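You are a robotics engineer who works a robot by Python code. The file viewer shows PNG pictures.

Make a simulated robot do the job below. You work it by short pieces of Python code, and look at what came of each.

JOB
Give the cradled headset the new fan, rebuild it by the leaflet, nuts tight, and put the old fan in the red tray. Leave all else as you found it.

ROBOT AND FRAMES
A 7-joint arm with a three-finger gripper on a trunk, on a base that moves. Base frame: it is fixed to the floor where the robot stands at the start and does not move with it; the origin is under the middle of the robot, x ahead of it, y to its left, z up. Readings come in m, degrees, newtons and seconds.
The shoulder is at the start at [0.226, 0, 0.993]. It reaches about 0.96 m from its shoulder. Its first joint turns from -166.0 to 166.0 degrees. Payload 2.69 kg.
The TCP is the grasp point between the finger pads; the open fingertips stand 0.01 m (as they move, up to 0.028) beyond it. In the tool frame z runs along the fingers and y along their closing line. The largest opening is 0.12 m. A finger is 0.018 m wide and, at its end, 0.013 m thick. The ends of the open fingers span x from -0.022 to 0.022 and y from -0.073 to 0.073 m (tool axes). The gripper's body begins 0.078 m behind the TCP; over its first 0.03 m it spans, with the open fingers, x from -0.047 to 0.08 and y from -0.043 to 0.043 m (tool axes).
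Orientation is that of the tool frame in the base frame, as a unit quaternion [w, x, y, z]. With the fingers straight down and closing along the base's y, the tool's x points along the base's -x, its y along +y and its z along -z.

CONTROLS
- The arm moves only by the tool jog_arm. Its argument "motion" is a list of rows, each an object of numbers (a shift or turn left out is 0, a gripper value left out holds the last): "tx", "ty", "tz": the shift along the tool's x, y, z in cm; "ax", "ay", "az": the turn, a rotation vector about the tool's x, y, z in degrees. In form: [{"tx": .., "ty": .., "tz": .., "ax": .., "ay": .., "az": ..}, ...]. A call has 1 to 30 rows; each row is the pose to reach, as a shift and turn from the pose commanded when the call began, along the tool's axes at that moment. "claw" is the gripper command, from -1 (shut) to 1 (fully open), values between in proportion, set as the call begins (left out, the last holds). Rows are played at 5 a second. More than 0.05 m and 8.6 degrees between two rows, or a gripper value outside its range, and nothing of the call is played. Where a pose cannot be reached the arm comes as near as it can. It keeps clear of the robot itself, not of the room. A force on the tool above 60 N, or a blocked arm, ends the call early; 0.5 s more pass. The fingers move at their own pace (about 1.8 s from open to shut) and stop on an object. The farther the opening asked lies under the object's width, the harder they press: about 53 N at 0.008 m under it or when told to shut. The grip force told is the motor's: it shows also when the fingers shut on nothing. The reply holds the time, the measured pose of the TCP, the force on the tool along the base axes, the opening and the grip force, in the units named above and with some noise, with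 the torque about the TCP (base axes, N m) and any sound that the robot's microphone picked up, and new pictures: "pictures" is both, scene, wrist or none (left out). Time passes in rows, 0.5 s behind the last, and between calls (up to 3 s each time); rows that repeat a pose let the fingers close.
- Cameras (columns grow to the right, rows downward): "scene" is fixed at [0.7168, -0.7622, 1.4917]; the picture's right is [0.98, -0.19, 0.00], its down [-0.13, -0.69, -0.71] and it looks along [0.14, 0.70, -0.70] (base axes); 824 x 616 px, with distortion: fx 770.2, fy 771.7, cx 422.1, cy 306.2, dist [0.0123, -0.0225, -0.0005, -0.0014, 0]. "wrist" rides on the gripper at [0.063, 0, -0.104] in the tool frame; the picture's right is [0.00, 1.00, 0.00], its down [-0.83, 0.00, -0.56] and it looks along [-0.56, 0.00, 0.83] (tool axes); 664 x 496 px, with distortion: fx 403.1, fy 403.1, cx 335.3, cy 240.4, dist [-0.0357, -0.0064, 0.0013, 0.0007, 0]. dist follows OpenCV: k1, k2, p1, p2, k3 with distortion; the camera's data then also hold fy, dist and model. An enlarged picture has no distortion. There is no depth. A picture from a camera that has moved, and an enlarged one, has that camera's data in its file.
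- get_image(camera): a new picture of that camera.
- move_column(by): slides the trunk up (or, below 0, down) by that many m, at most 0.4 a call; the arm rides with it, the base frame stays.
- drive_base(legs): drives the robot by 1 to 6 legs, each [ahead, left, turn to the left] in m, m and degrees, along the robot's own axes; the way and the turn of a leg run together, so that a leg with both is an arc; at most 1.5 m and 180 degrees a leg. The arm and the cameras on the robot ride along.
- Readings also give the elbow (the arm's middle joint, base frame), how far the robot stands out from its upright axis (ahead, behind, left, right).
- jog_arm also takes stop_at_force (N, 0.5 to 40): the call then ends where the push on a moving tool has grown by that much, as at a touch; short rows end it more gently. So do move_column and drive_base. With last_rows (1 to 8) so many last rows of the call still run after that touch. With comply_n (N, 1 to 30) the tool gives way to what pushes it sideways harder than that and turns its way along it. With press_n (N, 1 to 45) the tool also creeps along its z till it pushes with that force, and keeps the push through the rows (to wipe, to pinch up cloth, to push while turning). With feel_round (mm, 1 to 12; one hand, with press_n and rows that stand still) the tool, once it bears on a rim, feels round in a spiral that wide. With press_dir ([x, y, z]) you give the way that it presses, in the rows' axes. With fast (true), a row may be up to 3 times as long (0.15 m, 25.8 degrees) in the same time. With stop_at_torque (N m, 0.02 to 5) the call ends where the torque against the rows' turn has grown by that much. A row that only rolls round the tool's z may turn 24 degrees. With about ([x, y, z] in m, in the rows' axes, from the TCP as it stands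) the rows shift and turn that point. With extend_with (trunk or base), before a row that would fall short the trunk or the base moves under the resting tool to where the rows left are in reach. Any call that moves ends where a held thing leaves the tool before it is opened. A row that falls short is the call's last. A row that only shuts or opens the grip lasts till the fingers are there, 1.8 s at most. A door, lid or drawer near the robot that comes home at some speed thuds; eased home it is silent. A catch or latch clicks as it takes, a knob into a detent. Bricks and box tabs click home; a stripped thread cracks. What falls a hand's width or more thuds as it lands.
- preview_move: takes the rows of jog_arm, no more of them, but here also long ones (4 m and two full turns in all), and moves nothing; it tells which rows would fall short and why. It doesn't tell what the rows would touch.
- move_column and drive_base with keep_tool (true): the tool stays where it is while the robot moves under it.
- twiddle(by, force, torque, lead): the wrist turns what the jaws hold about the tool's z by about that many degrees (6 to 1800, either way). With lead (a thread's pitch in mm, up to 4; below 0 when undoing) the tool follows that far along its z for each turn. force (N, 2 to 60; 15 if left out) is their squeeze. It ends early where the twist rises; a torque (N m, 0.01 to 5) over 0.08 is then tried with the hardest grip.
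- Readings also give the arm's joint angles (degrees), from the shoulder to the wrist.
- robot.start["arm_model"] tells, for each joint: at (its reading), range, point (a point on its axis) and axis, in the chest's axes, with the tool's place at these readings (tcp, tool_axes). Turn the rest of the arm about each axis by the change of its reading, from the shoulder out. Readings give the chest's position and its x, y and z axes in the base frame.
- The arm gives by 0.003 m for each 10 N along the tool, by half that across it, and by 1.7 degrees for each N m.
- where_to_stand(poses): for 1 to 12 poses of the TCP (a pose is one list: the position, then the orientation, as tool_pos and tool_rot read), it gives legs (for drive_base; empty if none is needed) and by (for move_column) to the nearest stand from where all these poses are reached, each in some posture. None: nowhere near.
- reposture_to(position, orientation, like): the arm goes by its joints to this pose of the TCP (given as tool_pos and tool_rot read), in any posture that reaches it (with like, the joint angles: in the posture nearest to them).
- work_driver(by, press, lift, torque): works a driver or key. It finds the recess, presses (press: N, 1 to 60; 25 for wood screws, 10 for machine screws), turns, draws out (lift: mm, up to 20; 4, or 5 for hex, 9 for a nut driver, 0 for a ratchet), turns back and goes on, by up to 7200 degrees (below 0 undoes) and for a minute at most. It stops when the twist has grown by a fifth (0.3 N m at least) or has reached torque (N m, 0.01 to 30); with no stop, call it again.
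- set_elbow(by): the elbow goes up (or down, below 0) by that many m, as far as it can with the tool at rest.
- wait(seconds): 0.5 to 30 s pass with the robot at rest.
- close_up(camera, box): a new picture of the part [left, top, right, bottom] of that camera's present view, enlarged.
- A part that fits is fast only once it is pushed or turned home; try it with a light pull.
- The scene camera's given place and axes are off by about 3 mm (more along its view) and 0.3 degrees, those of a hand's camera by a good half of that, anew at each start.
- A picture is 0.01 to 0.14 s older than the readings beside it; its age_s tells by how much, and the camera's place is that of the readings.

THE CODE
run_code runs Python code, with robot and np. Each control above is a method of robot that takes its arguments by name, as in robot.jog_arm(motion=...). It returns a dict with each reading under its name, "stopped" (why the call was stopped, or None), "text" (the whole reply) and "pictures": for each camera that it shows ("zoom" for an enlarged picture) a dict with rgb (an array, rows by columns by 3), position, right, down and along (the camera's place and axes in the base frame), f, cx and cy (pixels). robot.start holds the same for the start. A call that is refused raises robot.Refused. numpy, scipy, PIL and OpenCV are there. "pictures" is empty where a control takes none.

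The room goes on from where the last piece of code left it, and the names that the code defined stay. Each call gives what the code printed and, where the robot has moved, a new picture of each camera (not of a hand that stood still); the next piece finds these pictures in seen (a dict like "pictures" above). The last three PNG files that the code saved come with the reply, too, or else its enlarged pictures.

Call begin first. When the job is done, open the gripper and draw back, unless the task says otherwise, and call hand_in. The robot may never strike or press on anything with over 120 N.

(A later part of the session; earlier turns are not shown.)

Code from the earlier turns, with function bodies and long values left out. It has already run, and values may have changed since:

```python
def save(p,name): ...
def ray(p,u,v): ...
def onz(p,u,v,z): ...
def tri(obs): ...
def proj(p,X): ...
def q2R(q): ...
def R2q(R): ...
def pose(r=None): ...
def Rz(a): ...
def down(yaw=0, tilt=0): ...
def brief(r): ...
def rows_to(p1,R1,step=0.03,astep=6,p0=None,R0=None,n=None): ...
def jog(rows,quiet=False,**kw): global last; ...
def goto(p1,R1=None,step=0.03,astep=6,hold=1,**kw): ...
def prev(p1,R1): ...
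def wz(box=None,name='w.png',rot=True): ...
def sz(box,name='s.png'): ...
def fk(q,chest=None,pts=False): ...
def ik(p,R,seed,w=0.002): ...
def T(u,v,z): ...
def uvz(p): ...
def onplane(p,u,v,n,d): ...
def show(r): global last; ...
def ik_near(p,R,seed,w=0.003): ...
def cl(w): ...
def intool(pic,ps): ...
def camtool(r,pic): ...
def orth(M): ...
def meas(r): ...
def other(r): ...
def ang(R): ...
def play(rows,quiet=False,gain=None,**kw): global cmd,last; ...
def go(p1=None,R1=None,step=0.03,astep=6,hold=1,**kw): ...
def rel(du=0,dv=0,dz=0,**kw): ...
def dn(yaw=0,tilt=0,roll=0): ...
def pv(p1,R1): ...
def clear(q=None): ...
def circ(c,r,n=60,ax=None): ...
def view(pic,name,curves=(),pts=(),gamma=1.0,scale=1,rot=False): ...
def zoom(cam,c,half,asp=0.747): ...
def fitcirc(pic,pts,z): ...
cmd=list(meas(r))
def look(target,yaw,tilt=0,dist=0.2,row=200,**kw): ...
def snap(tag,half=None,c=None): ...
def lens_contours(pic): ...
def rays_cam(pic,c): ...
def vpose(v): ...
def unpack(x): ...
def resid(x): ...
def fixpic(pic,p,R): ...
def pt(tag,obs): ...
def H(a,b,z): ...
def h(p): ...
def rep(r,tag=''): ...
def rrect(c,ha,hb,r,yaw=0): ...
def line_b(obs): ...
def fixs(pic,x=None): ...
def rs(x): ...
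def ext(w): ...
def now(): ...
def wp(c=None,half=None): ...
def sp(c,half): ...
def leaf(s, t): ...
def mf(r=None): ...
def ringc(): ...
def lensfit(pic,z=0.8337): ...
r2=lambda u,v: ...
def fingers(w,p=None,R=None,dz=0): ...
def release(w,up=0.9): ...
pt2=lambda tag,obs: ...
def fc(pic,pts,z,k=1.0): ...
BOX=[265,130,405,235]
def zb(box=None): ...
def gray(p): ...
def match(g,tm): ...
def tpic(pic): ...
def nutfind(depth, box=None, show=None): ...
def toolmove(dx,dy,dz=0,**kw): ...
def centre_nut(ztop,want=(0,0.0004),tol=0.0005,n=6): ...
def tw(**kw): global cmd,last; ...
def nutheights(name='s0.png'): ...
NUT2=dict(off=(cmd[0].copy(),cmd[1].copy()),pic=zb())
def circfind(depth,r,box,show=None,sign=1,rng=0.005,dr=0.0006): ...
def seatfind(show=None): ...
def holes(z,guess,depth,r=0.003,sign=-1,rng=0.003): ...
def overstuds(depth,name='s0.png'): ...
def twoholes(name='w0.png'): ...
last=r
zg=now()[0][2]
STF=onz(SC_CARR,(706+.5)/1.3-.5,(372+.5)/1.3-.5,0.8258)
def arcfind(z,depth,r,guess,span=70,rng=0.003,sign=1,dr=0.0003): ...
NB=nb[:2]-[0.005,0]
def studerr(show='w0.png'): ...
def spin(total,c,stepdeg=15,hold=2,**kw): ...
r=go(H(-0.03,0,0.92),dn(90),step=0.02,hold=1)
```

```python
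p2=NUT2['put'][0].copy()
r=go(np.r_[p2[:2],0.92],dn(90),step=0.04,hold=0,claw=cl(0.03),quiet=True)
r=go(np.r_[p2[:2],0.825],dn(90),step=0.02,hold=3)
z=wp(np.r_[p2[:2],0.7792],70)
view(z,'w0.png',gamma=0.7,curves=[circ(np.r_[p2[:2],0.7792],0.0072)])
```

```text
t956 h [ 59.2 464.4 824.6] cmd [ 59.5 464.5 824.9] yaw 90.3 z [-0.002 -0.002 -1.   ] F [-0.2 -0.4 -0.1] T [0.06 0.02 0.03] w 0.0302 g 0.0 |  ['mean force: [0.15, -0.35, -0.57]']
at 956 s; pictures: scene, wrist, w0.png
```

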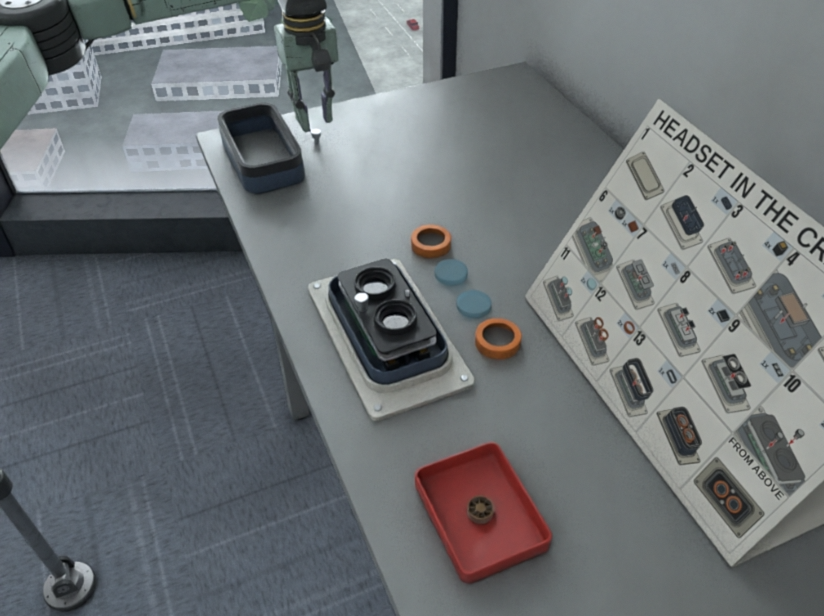

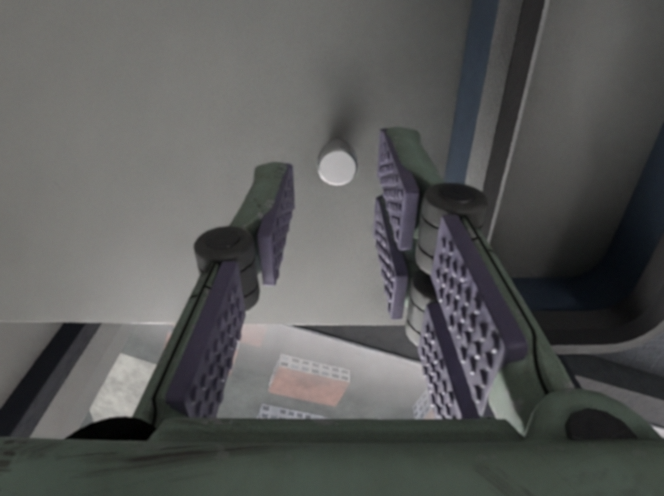

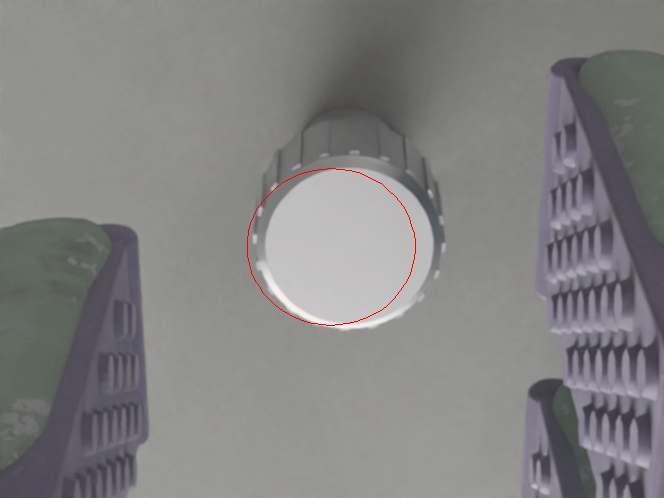

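```python
r=go(np.r_[p2[:2],0.7990],dn(90),step=0.007,hold=3,stop_at_force=4)
centre_nut(0.7792,tol=0.0004)
print((h(now()[0])*1000).round(1), (h(meas(last)[0])*1000).round(1))
```

```text
t958 h [ 59.5 465.1 798.2] cmd [ 59.6 464.7 798.8] yaw 90.2 z [-0.003 -0.002 -1.   ] F [ 0.3  0.  -0.2] T [ 0.01 -0.02  0.02] w 0.0302 g 0.0 |  ['mean force: [-0.18, 0.42, 0.29]']
  err [0.1 0.4]
  err [0.2 0.5]
  err [0.2 0.1]
[ 59.  464.8 798.5] [ 59.1 465.2 798.2]
at 959 s; pictures: scene, wrist, w0.png
```

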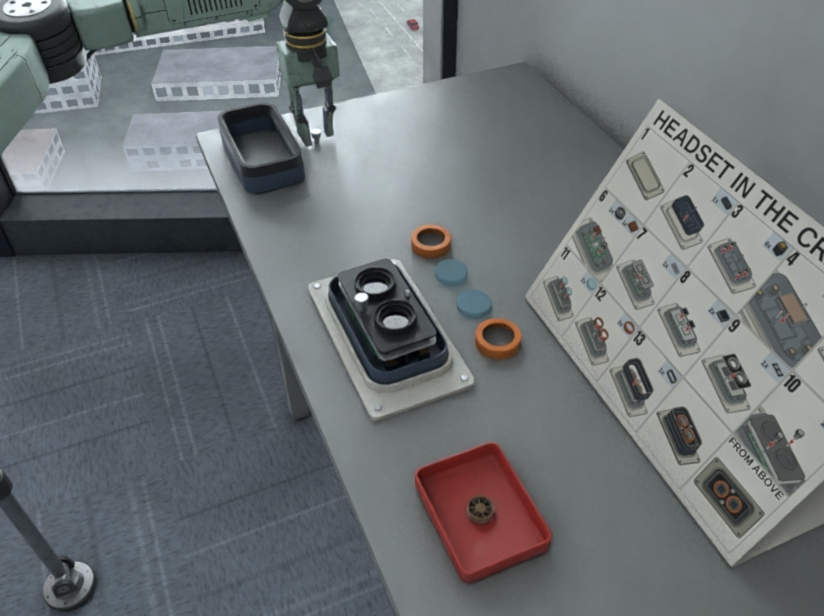

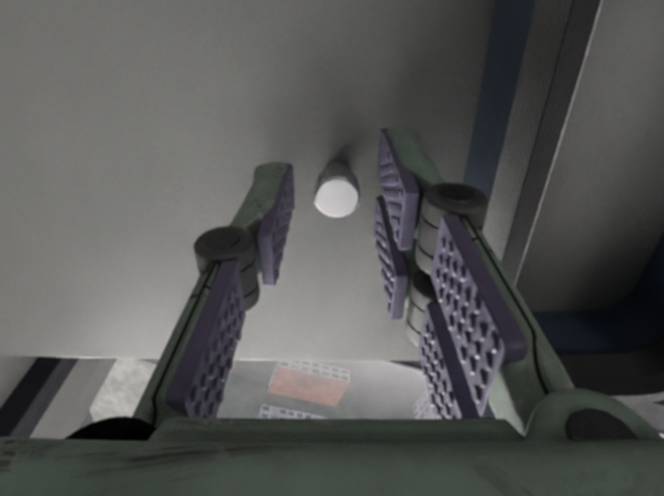

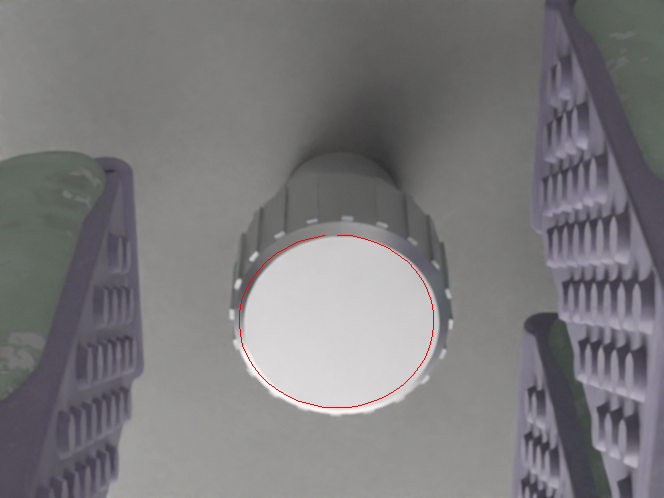

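```python
r=play([{}]*3,claw=cl(0.020),quiet=True)
r=play([{}]*5,claw=cl(0.010))
zg=now()[0][2]; print(zg)
z0=zb()
e=nutfind(zg-0.7792,show='w0.png');print(e*1000)
r=rel(0,0,0.03,step=0.006,hold=2)
e=nutfind(zg-0.7792,show='w1.png');print(e*1000)
z1=zb()
c,cv=arcfind(z1,zg-0.759,0.005,(0,0.0005),span=60,sign=1);print(c*1000)
view(tpic(z1),'w2.png',gamma=0.6,scale=1.2,curves=[cv])
```

```text
t962 h [ 59.1 465.2 798.1] cmd [ 58.9 464.7 798.6] yaw 90.2 z [-0.003 -0.002 -1.   ] F [0.1 0.9 0.8] T [ 0.01 -0.02  0.  ] w 0.0143 g 21.0 |  ['mean force: [0.22, -0.08, 0.0]']
0.7983350838756564
[0.3 1.1]
 t964 h [ 58.5 464.2 828.3] cmd [ 58.9 464.7 828.6] yaw 90.3 z [-0.003 -0.003 -1.   ] F [ 0.   0.1 -0.8] T [-0.02  0.01  0.02] w 0.0143 g 21.1 |  ['mean force: [0.1, -0.01, 0.12]']
[0.2 1.1]
[3.1 3.5]
at 964 s; pictures: scene, wrist, w0.png, w1.png, w2.png
```

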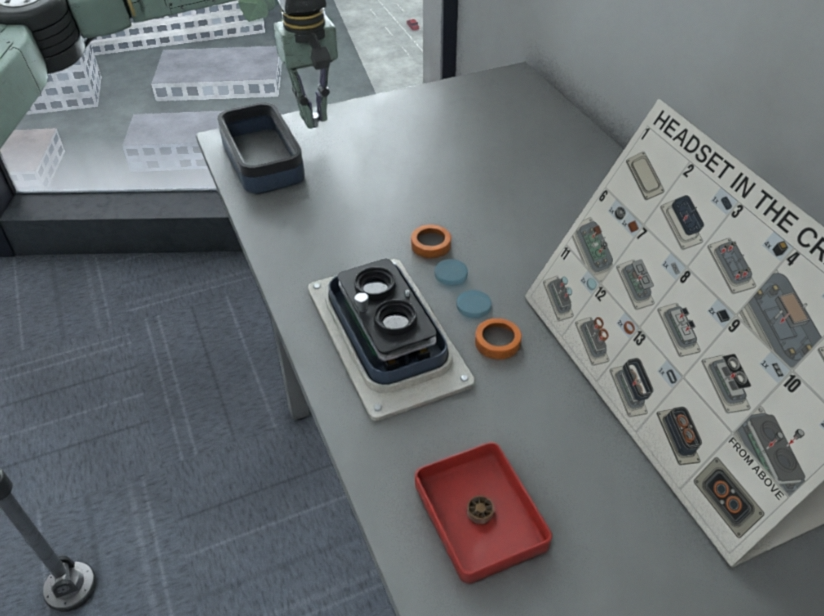

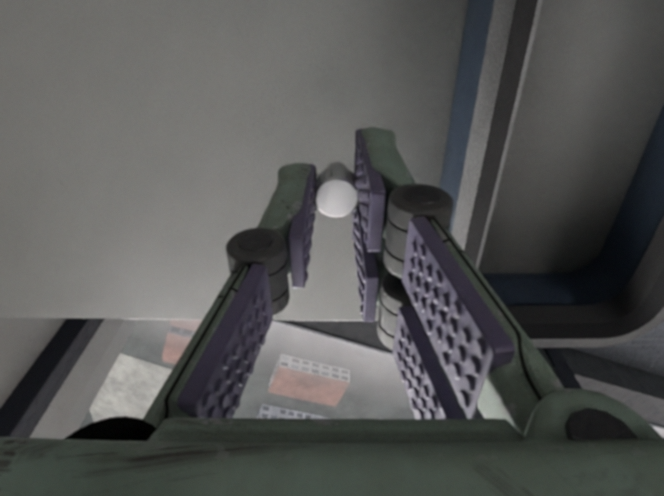

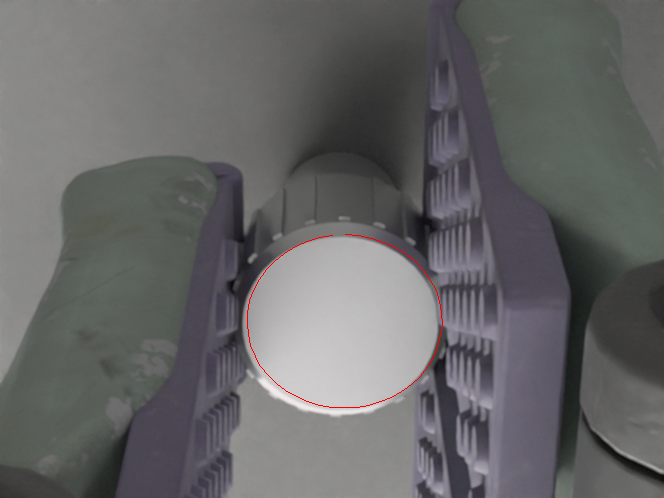

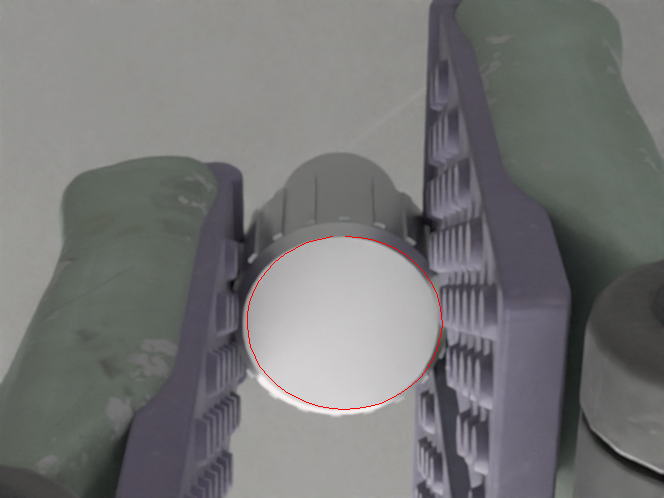

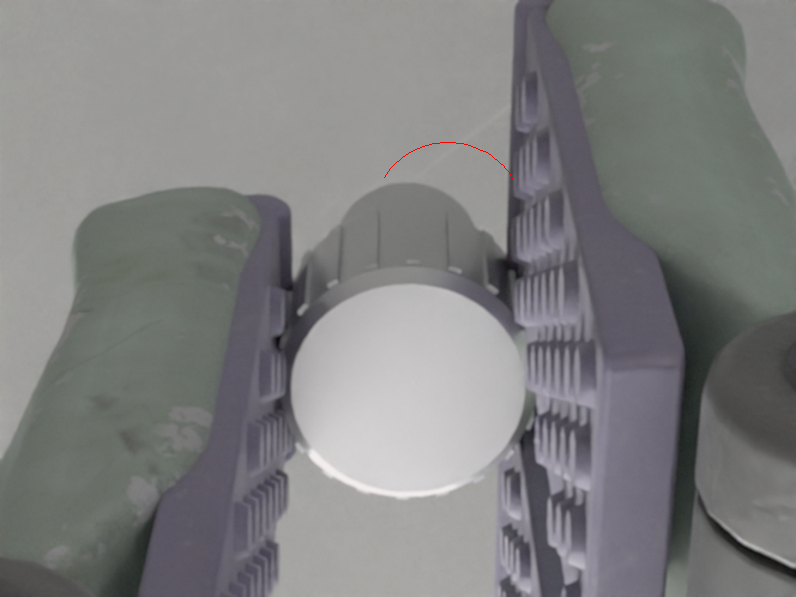

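```python
c,cv=arcfind(z1,zg-0.759,0.005,(0,0.0005),span=60,sign=-1);print(c*1000)
view(tpic(z1),'w2.png',gamma=0.6,scale=1.2,curves=[cv])
NB=c.copy()
p=cmd[0].copy();p[2]=0.91
r=go(p,step=0.025,hold=0,quiet=True)
r=go(H(0.0298,-0.0005,0.91),dn(75),step=0.035,hold=1,quiet=True)
r=go(H(0.0298,-0.0005,0.872),dn(75),step=0.01,hold=3)
e=studerr();print(e*1000)
z=nutheights()
```

```text
[0.2 0.7]
 t970 h [ 28.4  -2.  870.3] cmd [ 29.5  -0.8 871.7] yaw 74.9 z [-0.002  0.002 -1.   ] F [-0.1 -0.6  0.2] T [ 0.02 -0.   -0.02] w 0.0143 g 20.5 |  ['mean force: [0.05, -0.09, -0.08]']
[-1.9 -1.3]
at 970 s; pictures: scene, wrist, w2.png, w0.png, s0.png
```

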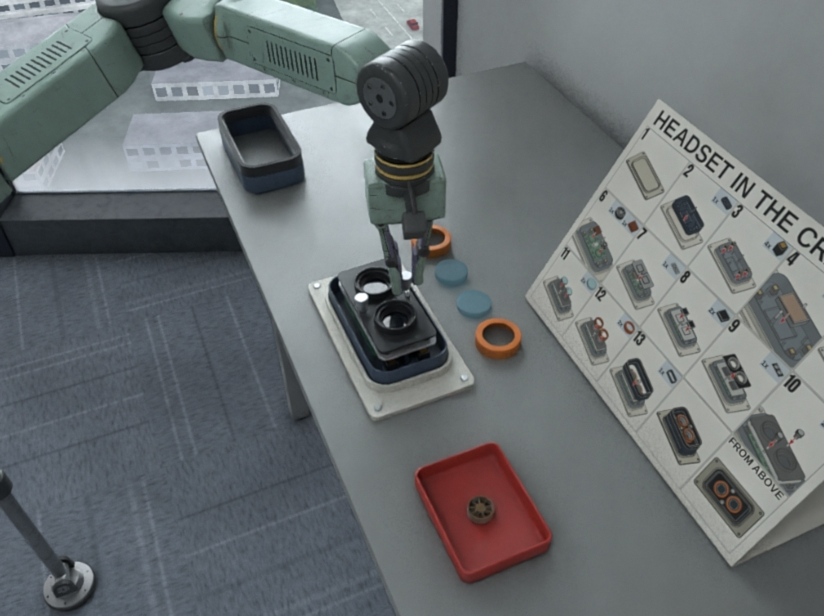

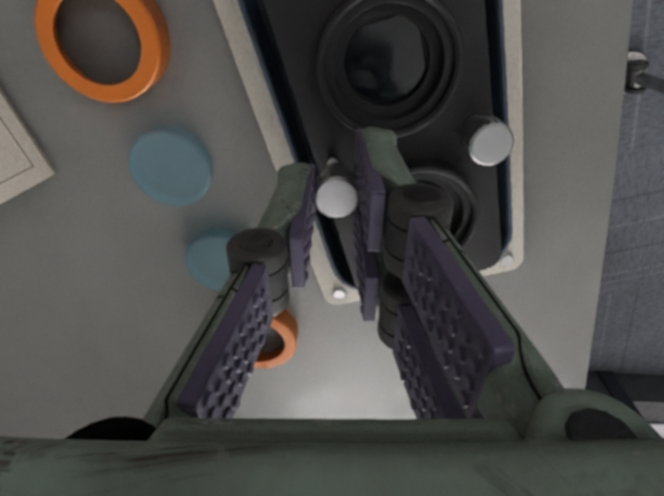

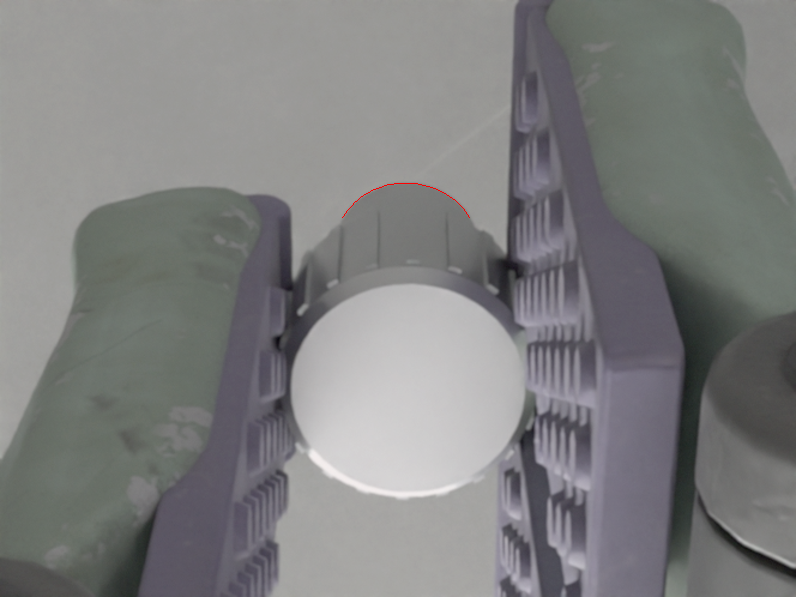

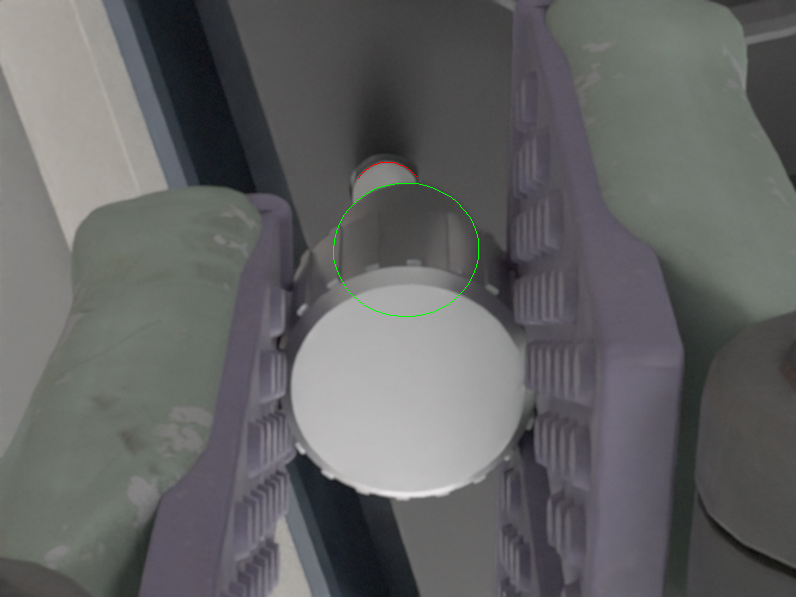

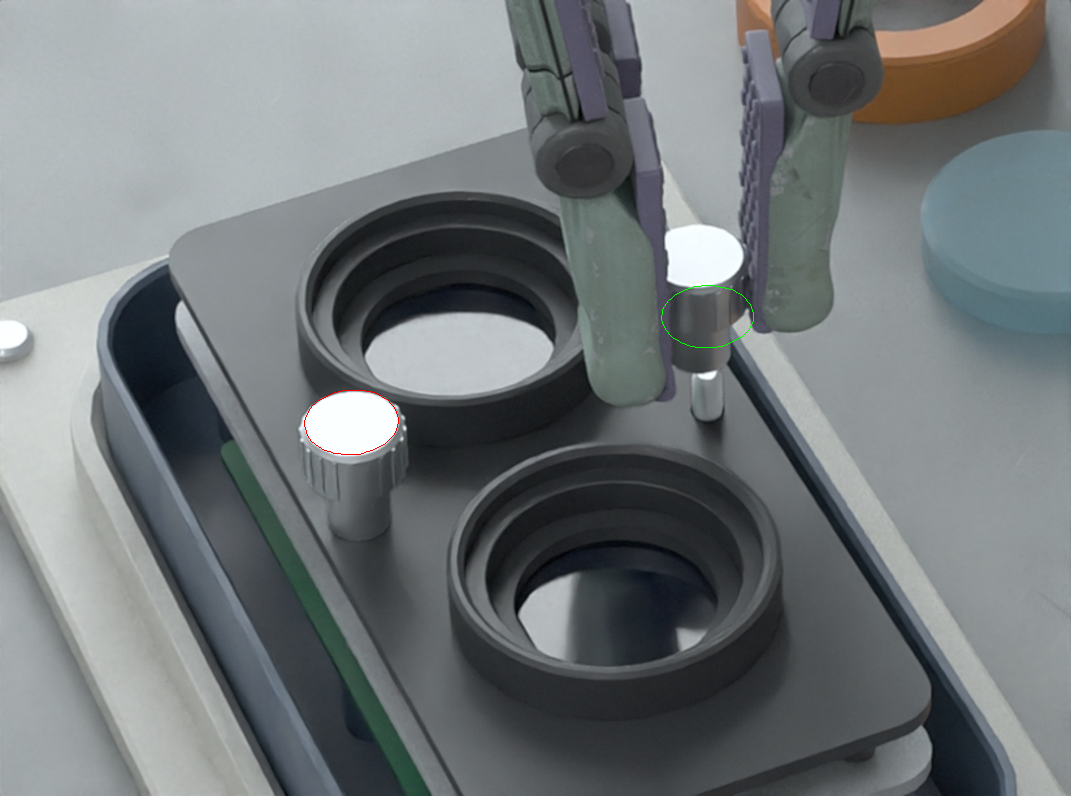

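```python
for i in range(6):
    if np.linalg.norm(e)<0.00035: break
    r=toolmove(*(e*0.8),quiet=True)
    e=studerr();print(e*1000,(h(meas(r)[0])*1000).round(1))
z=sp(H(0.03,0,0.83),69)
view(z,'s0.png',gamma=0.7,scale=1.3,curves=[circ(H(0.0298,-0.0005,0.8375),0.0072)])
print(h(STF)*1000)
```

```text
[ 0.4 -1.2] [ 29.8   1.1 871.6]
[ 0.3 -0.1] [ 30.6   0.8 871.1]
[ 29.2989  -0.6244 825.8   ]
at 972 s; pictures: scene, wrist, w0.png, s0.png
```

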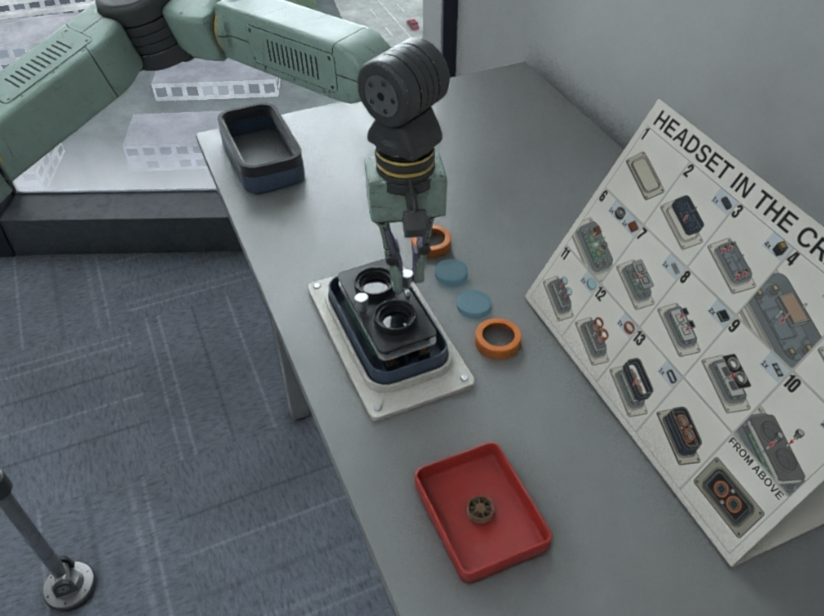

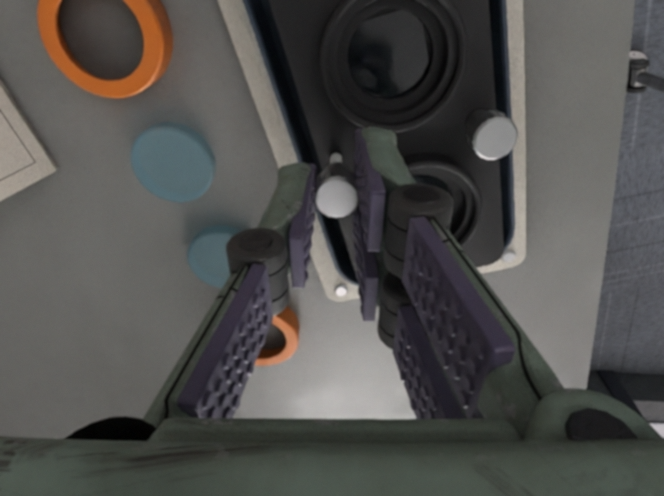

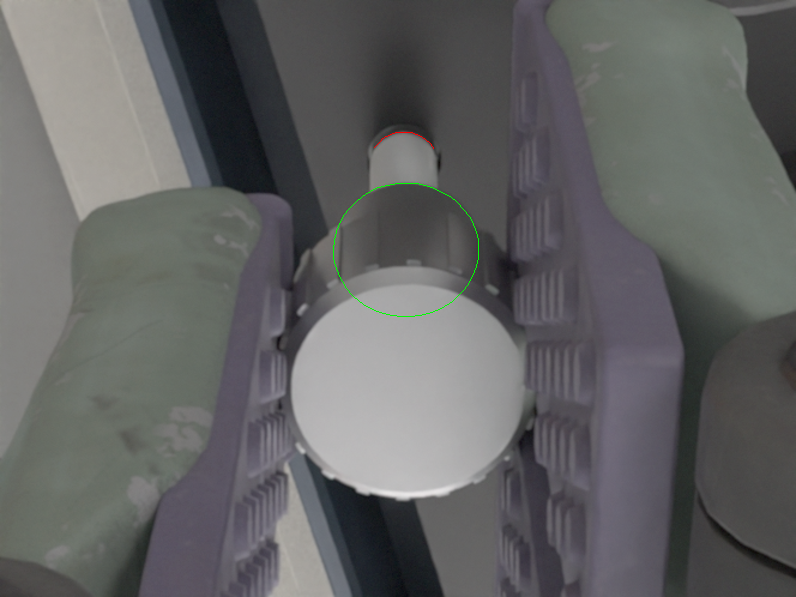

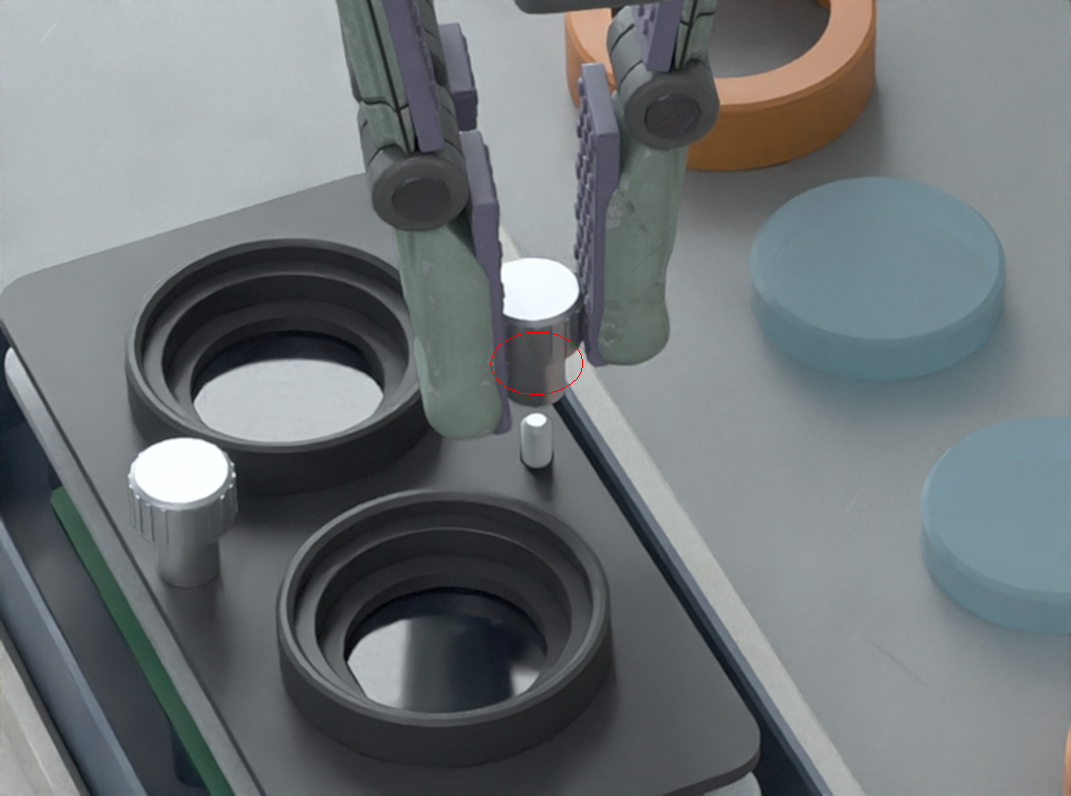

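```python
r=rel(0,0,-0.003,step=0.001,hold=3)
e=studerr();print(e*1000)
for i in range(5):
    if np.linalg.norm(e)<0.0004: break
    r=toolmove(*(e*0.8),quiet=True)
    e=studerr();print(e*1000,(h(meas(r)[0])*1000).round(1))
r=rel(0,0,-0.010,step=0.0007,hold=0,stop_at_force=2.5)
z=sp(H(0.03,0,0.83),69)
view(z,'s0.png',gamma=0.7,scale=1.3,curves=[circ(H(0.0298,-0.0005,0.8375),0.0072)])
print(nutfind(zg-0.7792,show='w1.png')*1000)
```

```text
t973 h [ 30.8   1.1 867.8] cmd [ 31.8  -0.2 868.7] yaw 74.9 z [-0.001  0.003 -1.   ] F [-0.4  1.  -0.4] T [-0.04  0.01 -0.02] w 0.0143 g 20.8 |  ['mean force: [-0.01, 0.05, 0.03]']
[0.8 1.1]
[-0.1  0. ] [ 30.3   0.1 868.1]
 t976 h [ 29.   -1.6 863.5] cmd [ 29.   -1.6 863.5] yaw 74.9 z [-0.001  0.003 -1.   ] F [ 0.5 -0.2 -0.2] T [ 0.05 -0.   -0.01] w 0.0143 g 21.0 | stopped in row 10: the force on the tool changed by as much as was ask []
[0.1 0.5]
at 977 s; pictures: scene, wrist, w0.png, s0.png, w1.png
```

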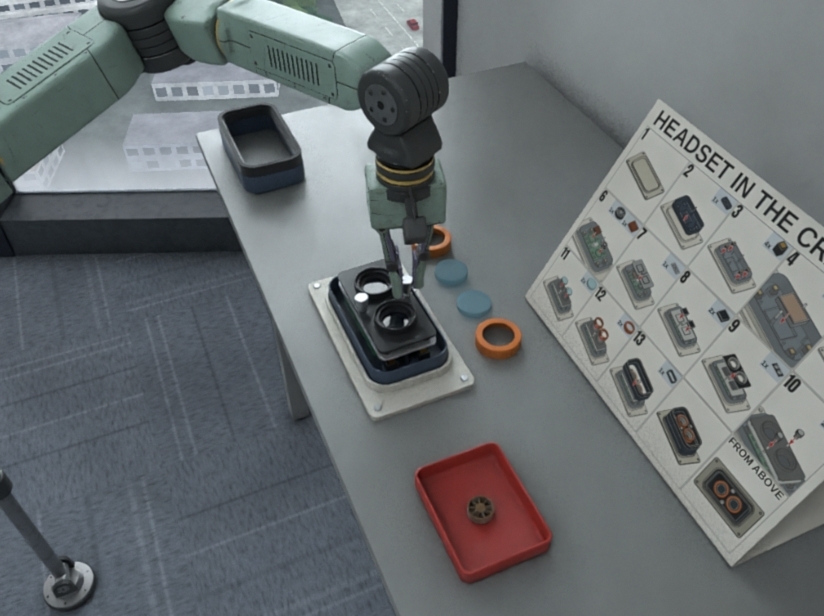

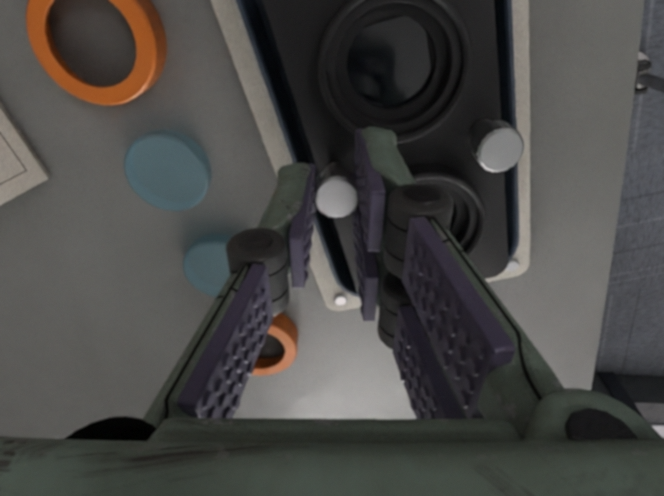

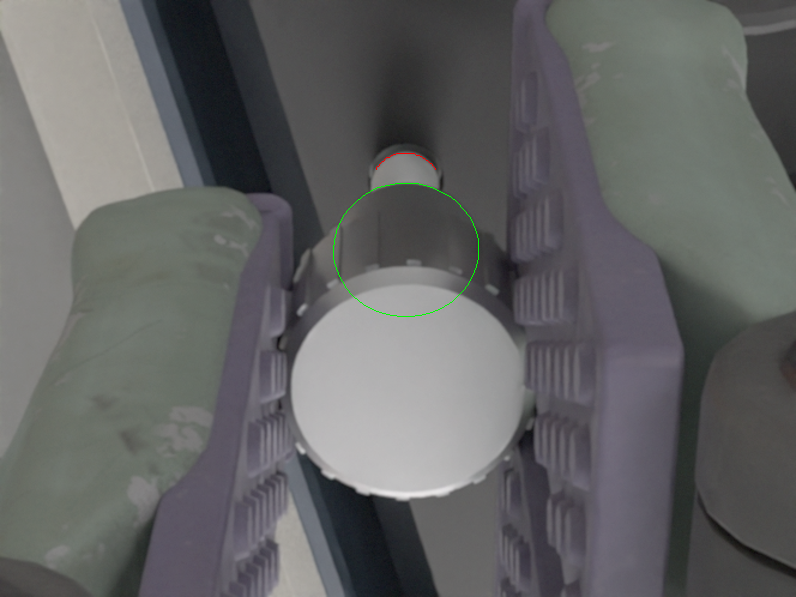

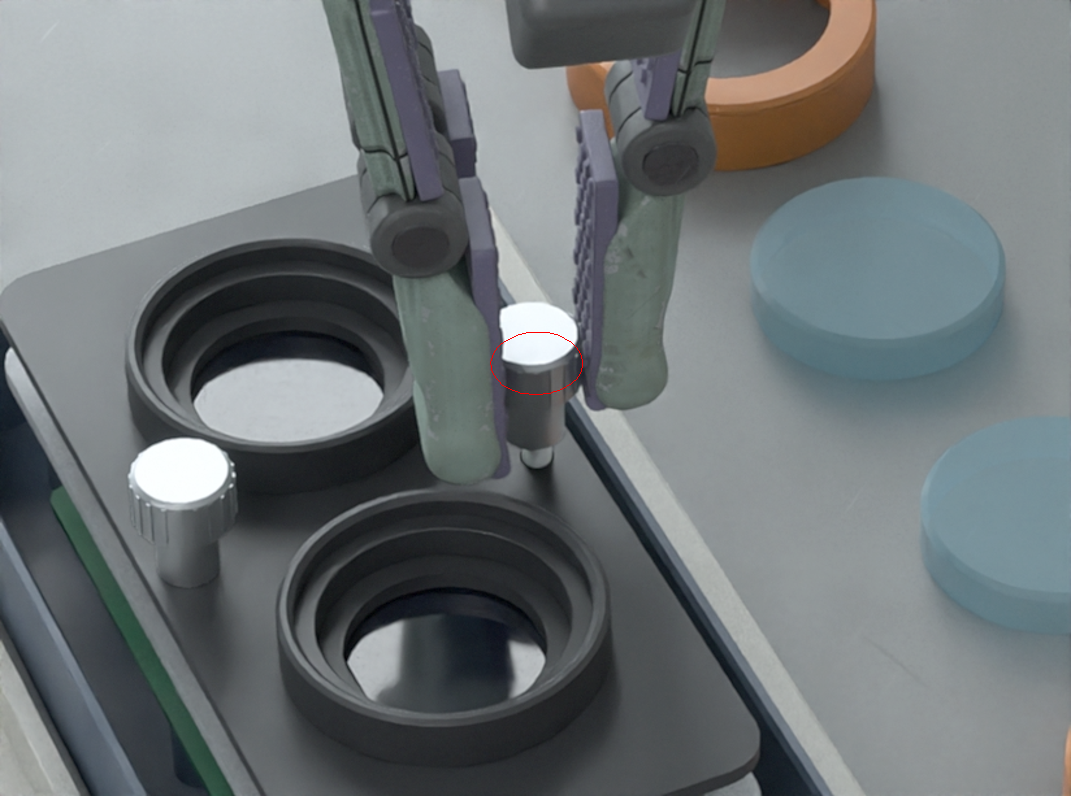

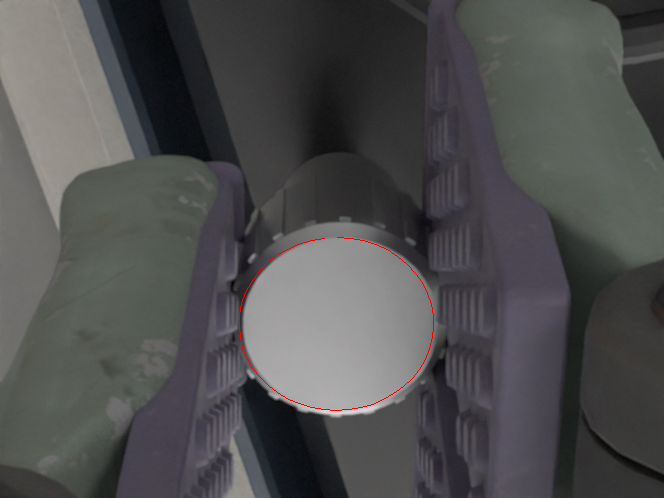

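```python
r=go(H(0.0299,-0.0005,0.8635),step=0.001,hold=3,gain=0)
r=rel(0,0,-0.005,step=0.0005,hold=0,stop_at_force=3)
r=play([{}]*4,press_n=3)
z=sp(H(0.03,0,0.83),69)
view(z,'s0.png',gamma=0.7,scale=1.3,curves=[circ(H(0.0298,-0.0005,0.8375),0.0072)])
print(nutfind(zg-0.7792,show='w1.png')*1000)
print(r['joint angles'])
```

```text
t978 h [ 30.5   0.4 863.7] cmd [ 29.9  -0.5 863.5] yaw 74.9 z [-0.002  0.002 -1.   ] F [ 0.   0.2 -0.9] T [ 0.   -0.03 -0.01] w 0.0143 g 21.0 |  ['mean force: [-0.01, -0.23, -0.05]']
 t980 h [ 29.9   0.7 859. ] cmd [ 29.9  -0.5 858.5] yaw 74.9 z [-0. -0. -1.] F [ 0.6 -0.4  2.6] T [-0.03  0.01  0.  ] w 0.0143 g 20.8 |  []
 t981 h [ 29.8   0.8 859.1] cmd [ 29.8   0.8 859.1] yaw 74.9 z [-0.001  0.001 -1.   ] F [-0.2  0.1  2.9] T [-0.    0.03  0.03] w 0.0143 g 21.1 |  ['mean force: [0.08, -0.06, 2.33]']
[0.2 0.5]
[-34.7, 103.3, 87.4, 96.1, 76.5, 91.2, 43.1]
at 981 s; pictures: scene, wrist, s0.png, w1.png
```

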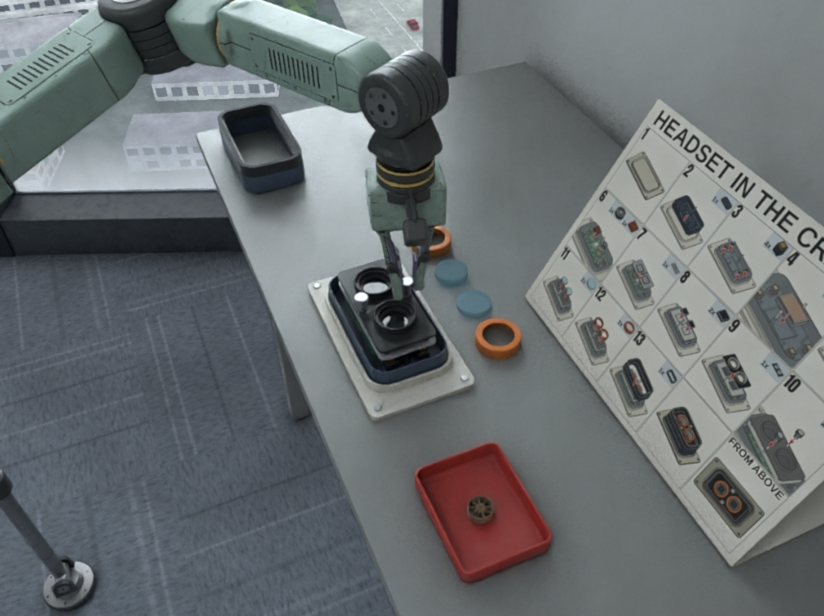

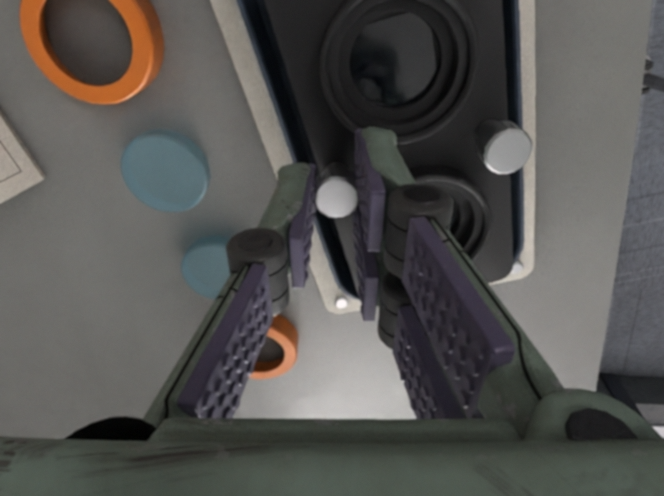

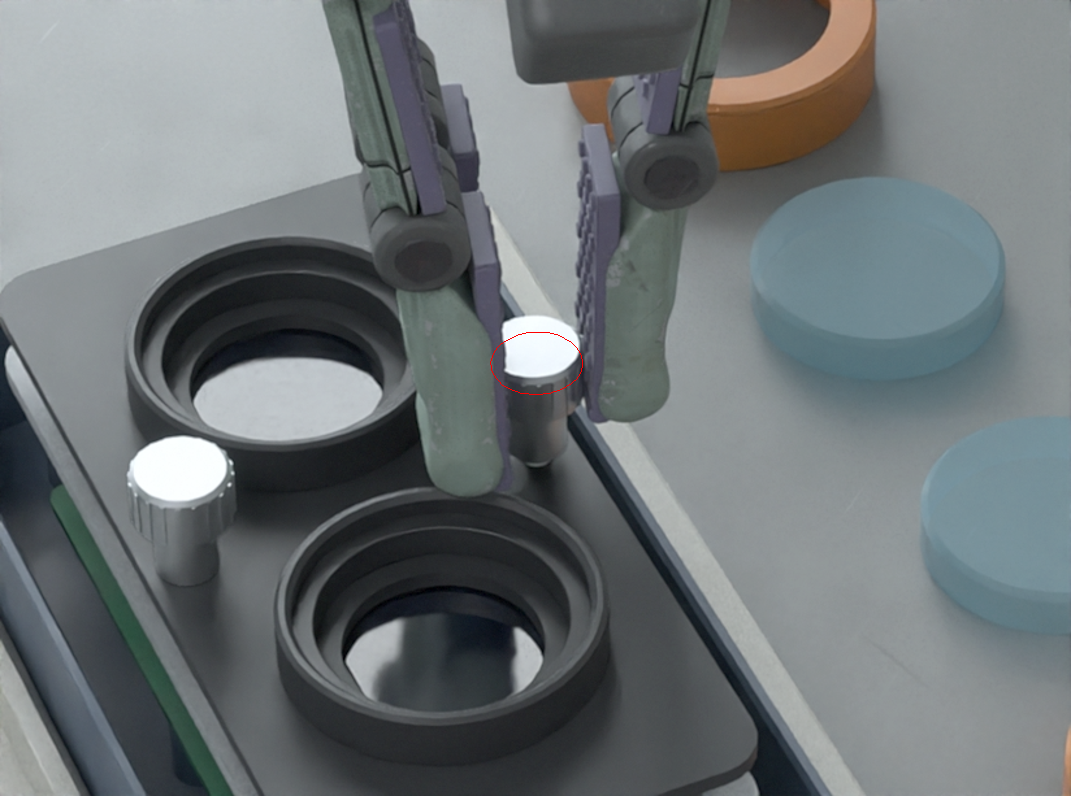

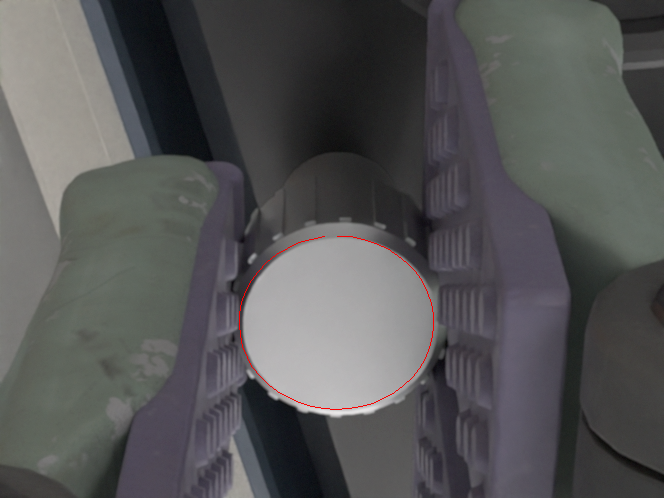

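```python
c=np.array([0.0002,0.0006])
r=spin(-150,c,press_n=2)
print(r['joint angles'])
r=spin(150,c,press_n=2)
z=sp(H(0.03,0,0.83),69)
view(z,'s0.png',gamma=0.7,scale=1.3,curves=[circ(H(0.0298,-0.0005,0.8375),0.0072)])
print(nutfind(zg-0.7792,show='w1.png')*1000)
```

```text
t984 h [ 28.6   1.7 856.6] cmd [ 28.6   1.7 856.6] yaw 224.9 z [-0.001  0.003 -1.   ] F [0.1 0.4 3.2] T [-0.14  0.06 -0.15] w 0.0143 g 19.5 |  ['mean force: [-0.07, 1.09, 2.28]']
[-33.9, 116.2, 99.7, 96.4, 64.4, 78.6, -102.7]
 t986 h [ 30.5  -0.1 856.4] cmd [ 30.5  -0.1 856.4] yaw 74.4 z [ 0.002 -0.001 -1.   ] F [-0.1 -3.4  0.7] T [-0.05 -0.04  0.01] w 0.0143 g 19.2 |  ['mean force: [0.0, -2.58, 2.36]']
[-1.7  0.4]
at 986 s; pictures: scene, wrist, s0.png, w1.png
```

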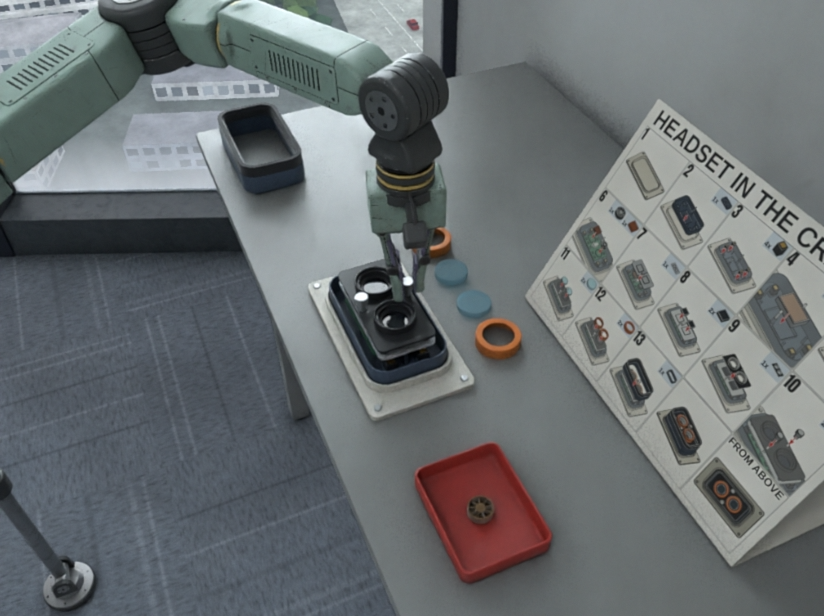

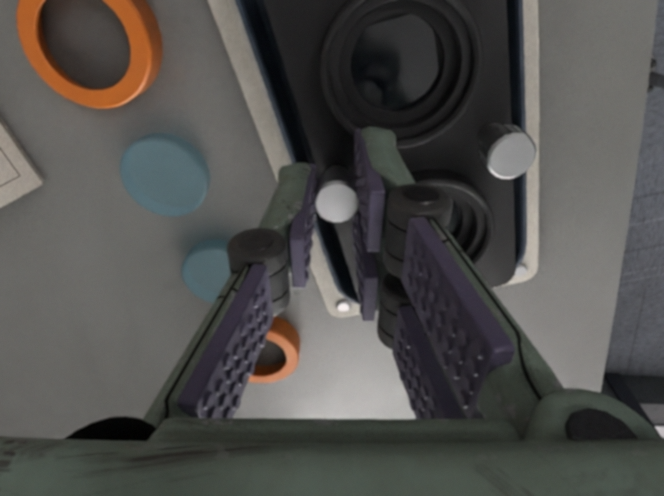

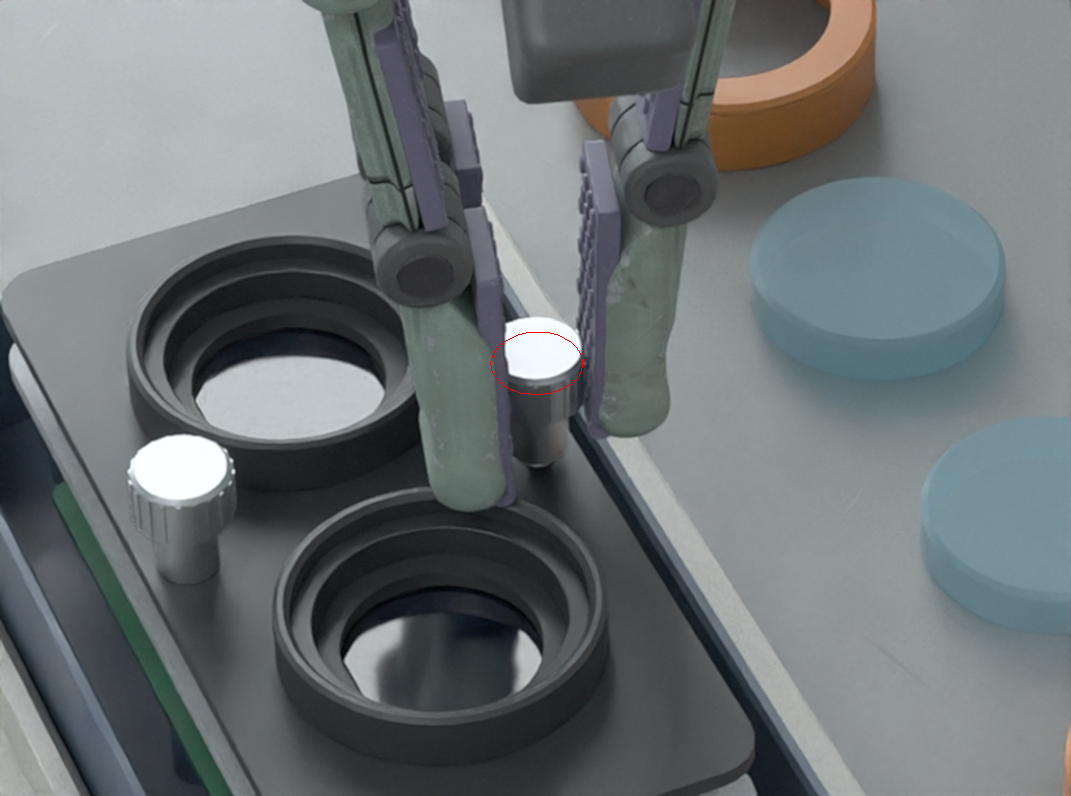

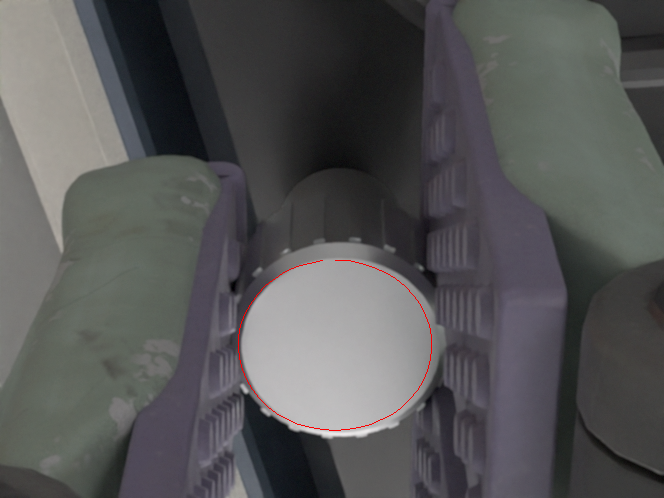

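```python
r=go(H(0.0298,-0.0006,0.8564),step=0.001,hold=2,gain=0)
r=spin(90,np.array([-0.0003,0.0006]))
r=play([{}]*4,claw=cl(0.024)); 
r=go(H(0.0298,-0.0003,0.8625),step=0.003,hold=1,quiet=True)
r=go(H(0.0298,-0.0003,0.8625),dn(75),astep=8,hold=3)
z=nutheights()
centre_nut(0.8400)
```

```text
t987 h [ 30.1  -0.  856.4] cmd [ 29.8  -0.6 856.4] yaw 74.6 z [ 0.002  0.    -1.   ] F [ 1.5 -2.7  0.9] T [-0.02  0.05  0.04] w 0.0143 g 18.9 |  ['mean force: [2.05, -2.37, 1.27]']
 t989 h [ 28.7   0.  855.7] cmd [ 28.8  -0.5 856.3] yaw -15.1 z [-0.002  0.001 -1.   ] F [ 0.5 -1.2 -0.4] T [0.   0.02 0.01] w 0.0143 g 19.2 |  ['mean force: [1.3, -0.35, -1.1]']
 t990 h [ 27.5   0.4 856.3] cmd [ 28.8  -0.5 856.3] yaw -15.1 z [-0.003  0.002 -1.   ] F [-1.1  1.   3.2] T [0.01 0.03 0.  ] w 0.0244 g 0.1 |  ['mean force: [0.0, 0.2, 1.67]']
 t994 h [ 30.6   0.5 861.4] cmd [ 30.   -0.1 862.3] yaw 75.4 z [-0.003  0.    -1.   ] F [-0.4 -0.4  0.9] T [ 0.04 -0.01 -0.01] w 0.0244 g 0.3 |  ['mean force: [-0.04, 0.49, 0.03]']
  err [ 1. -0.]
  err [-0.  -0.1]
at 995 s; pictures: scene, wrist, s0.png, w0.png
```

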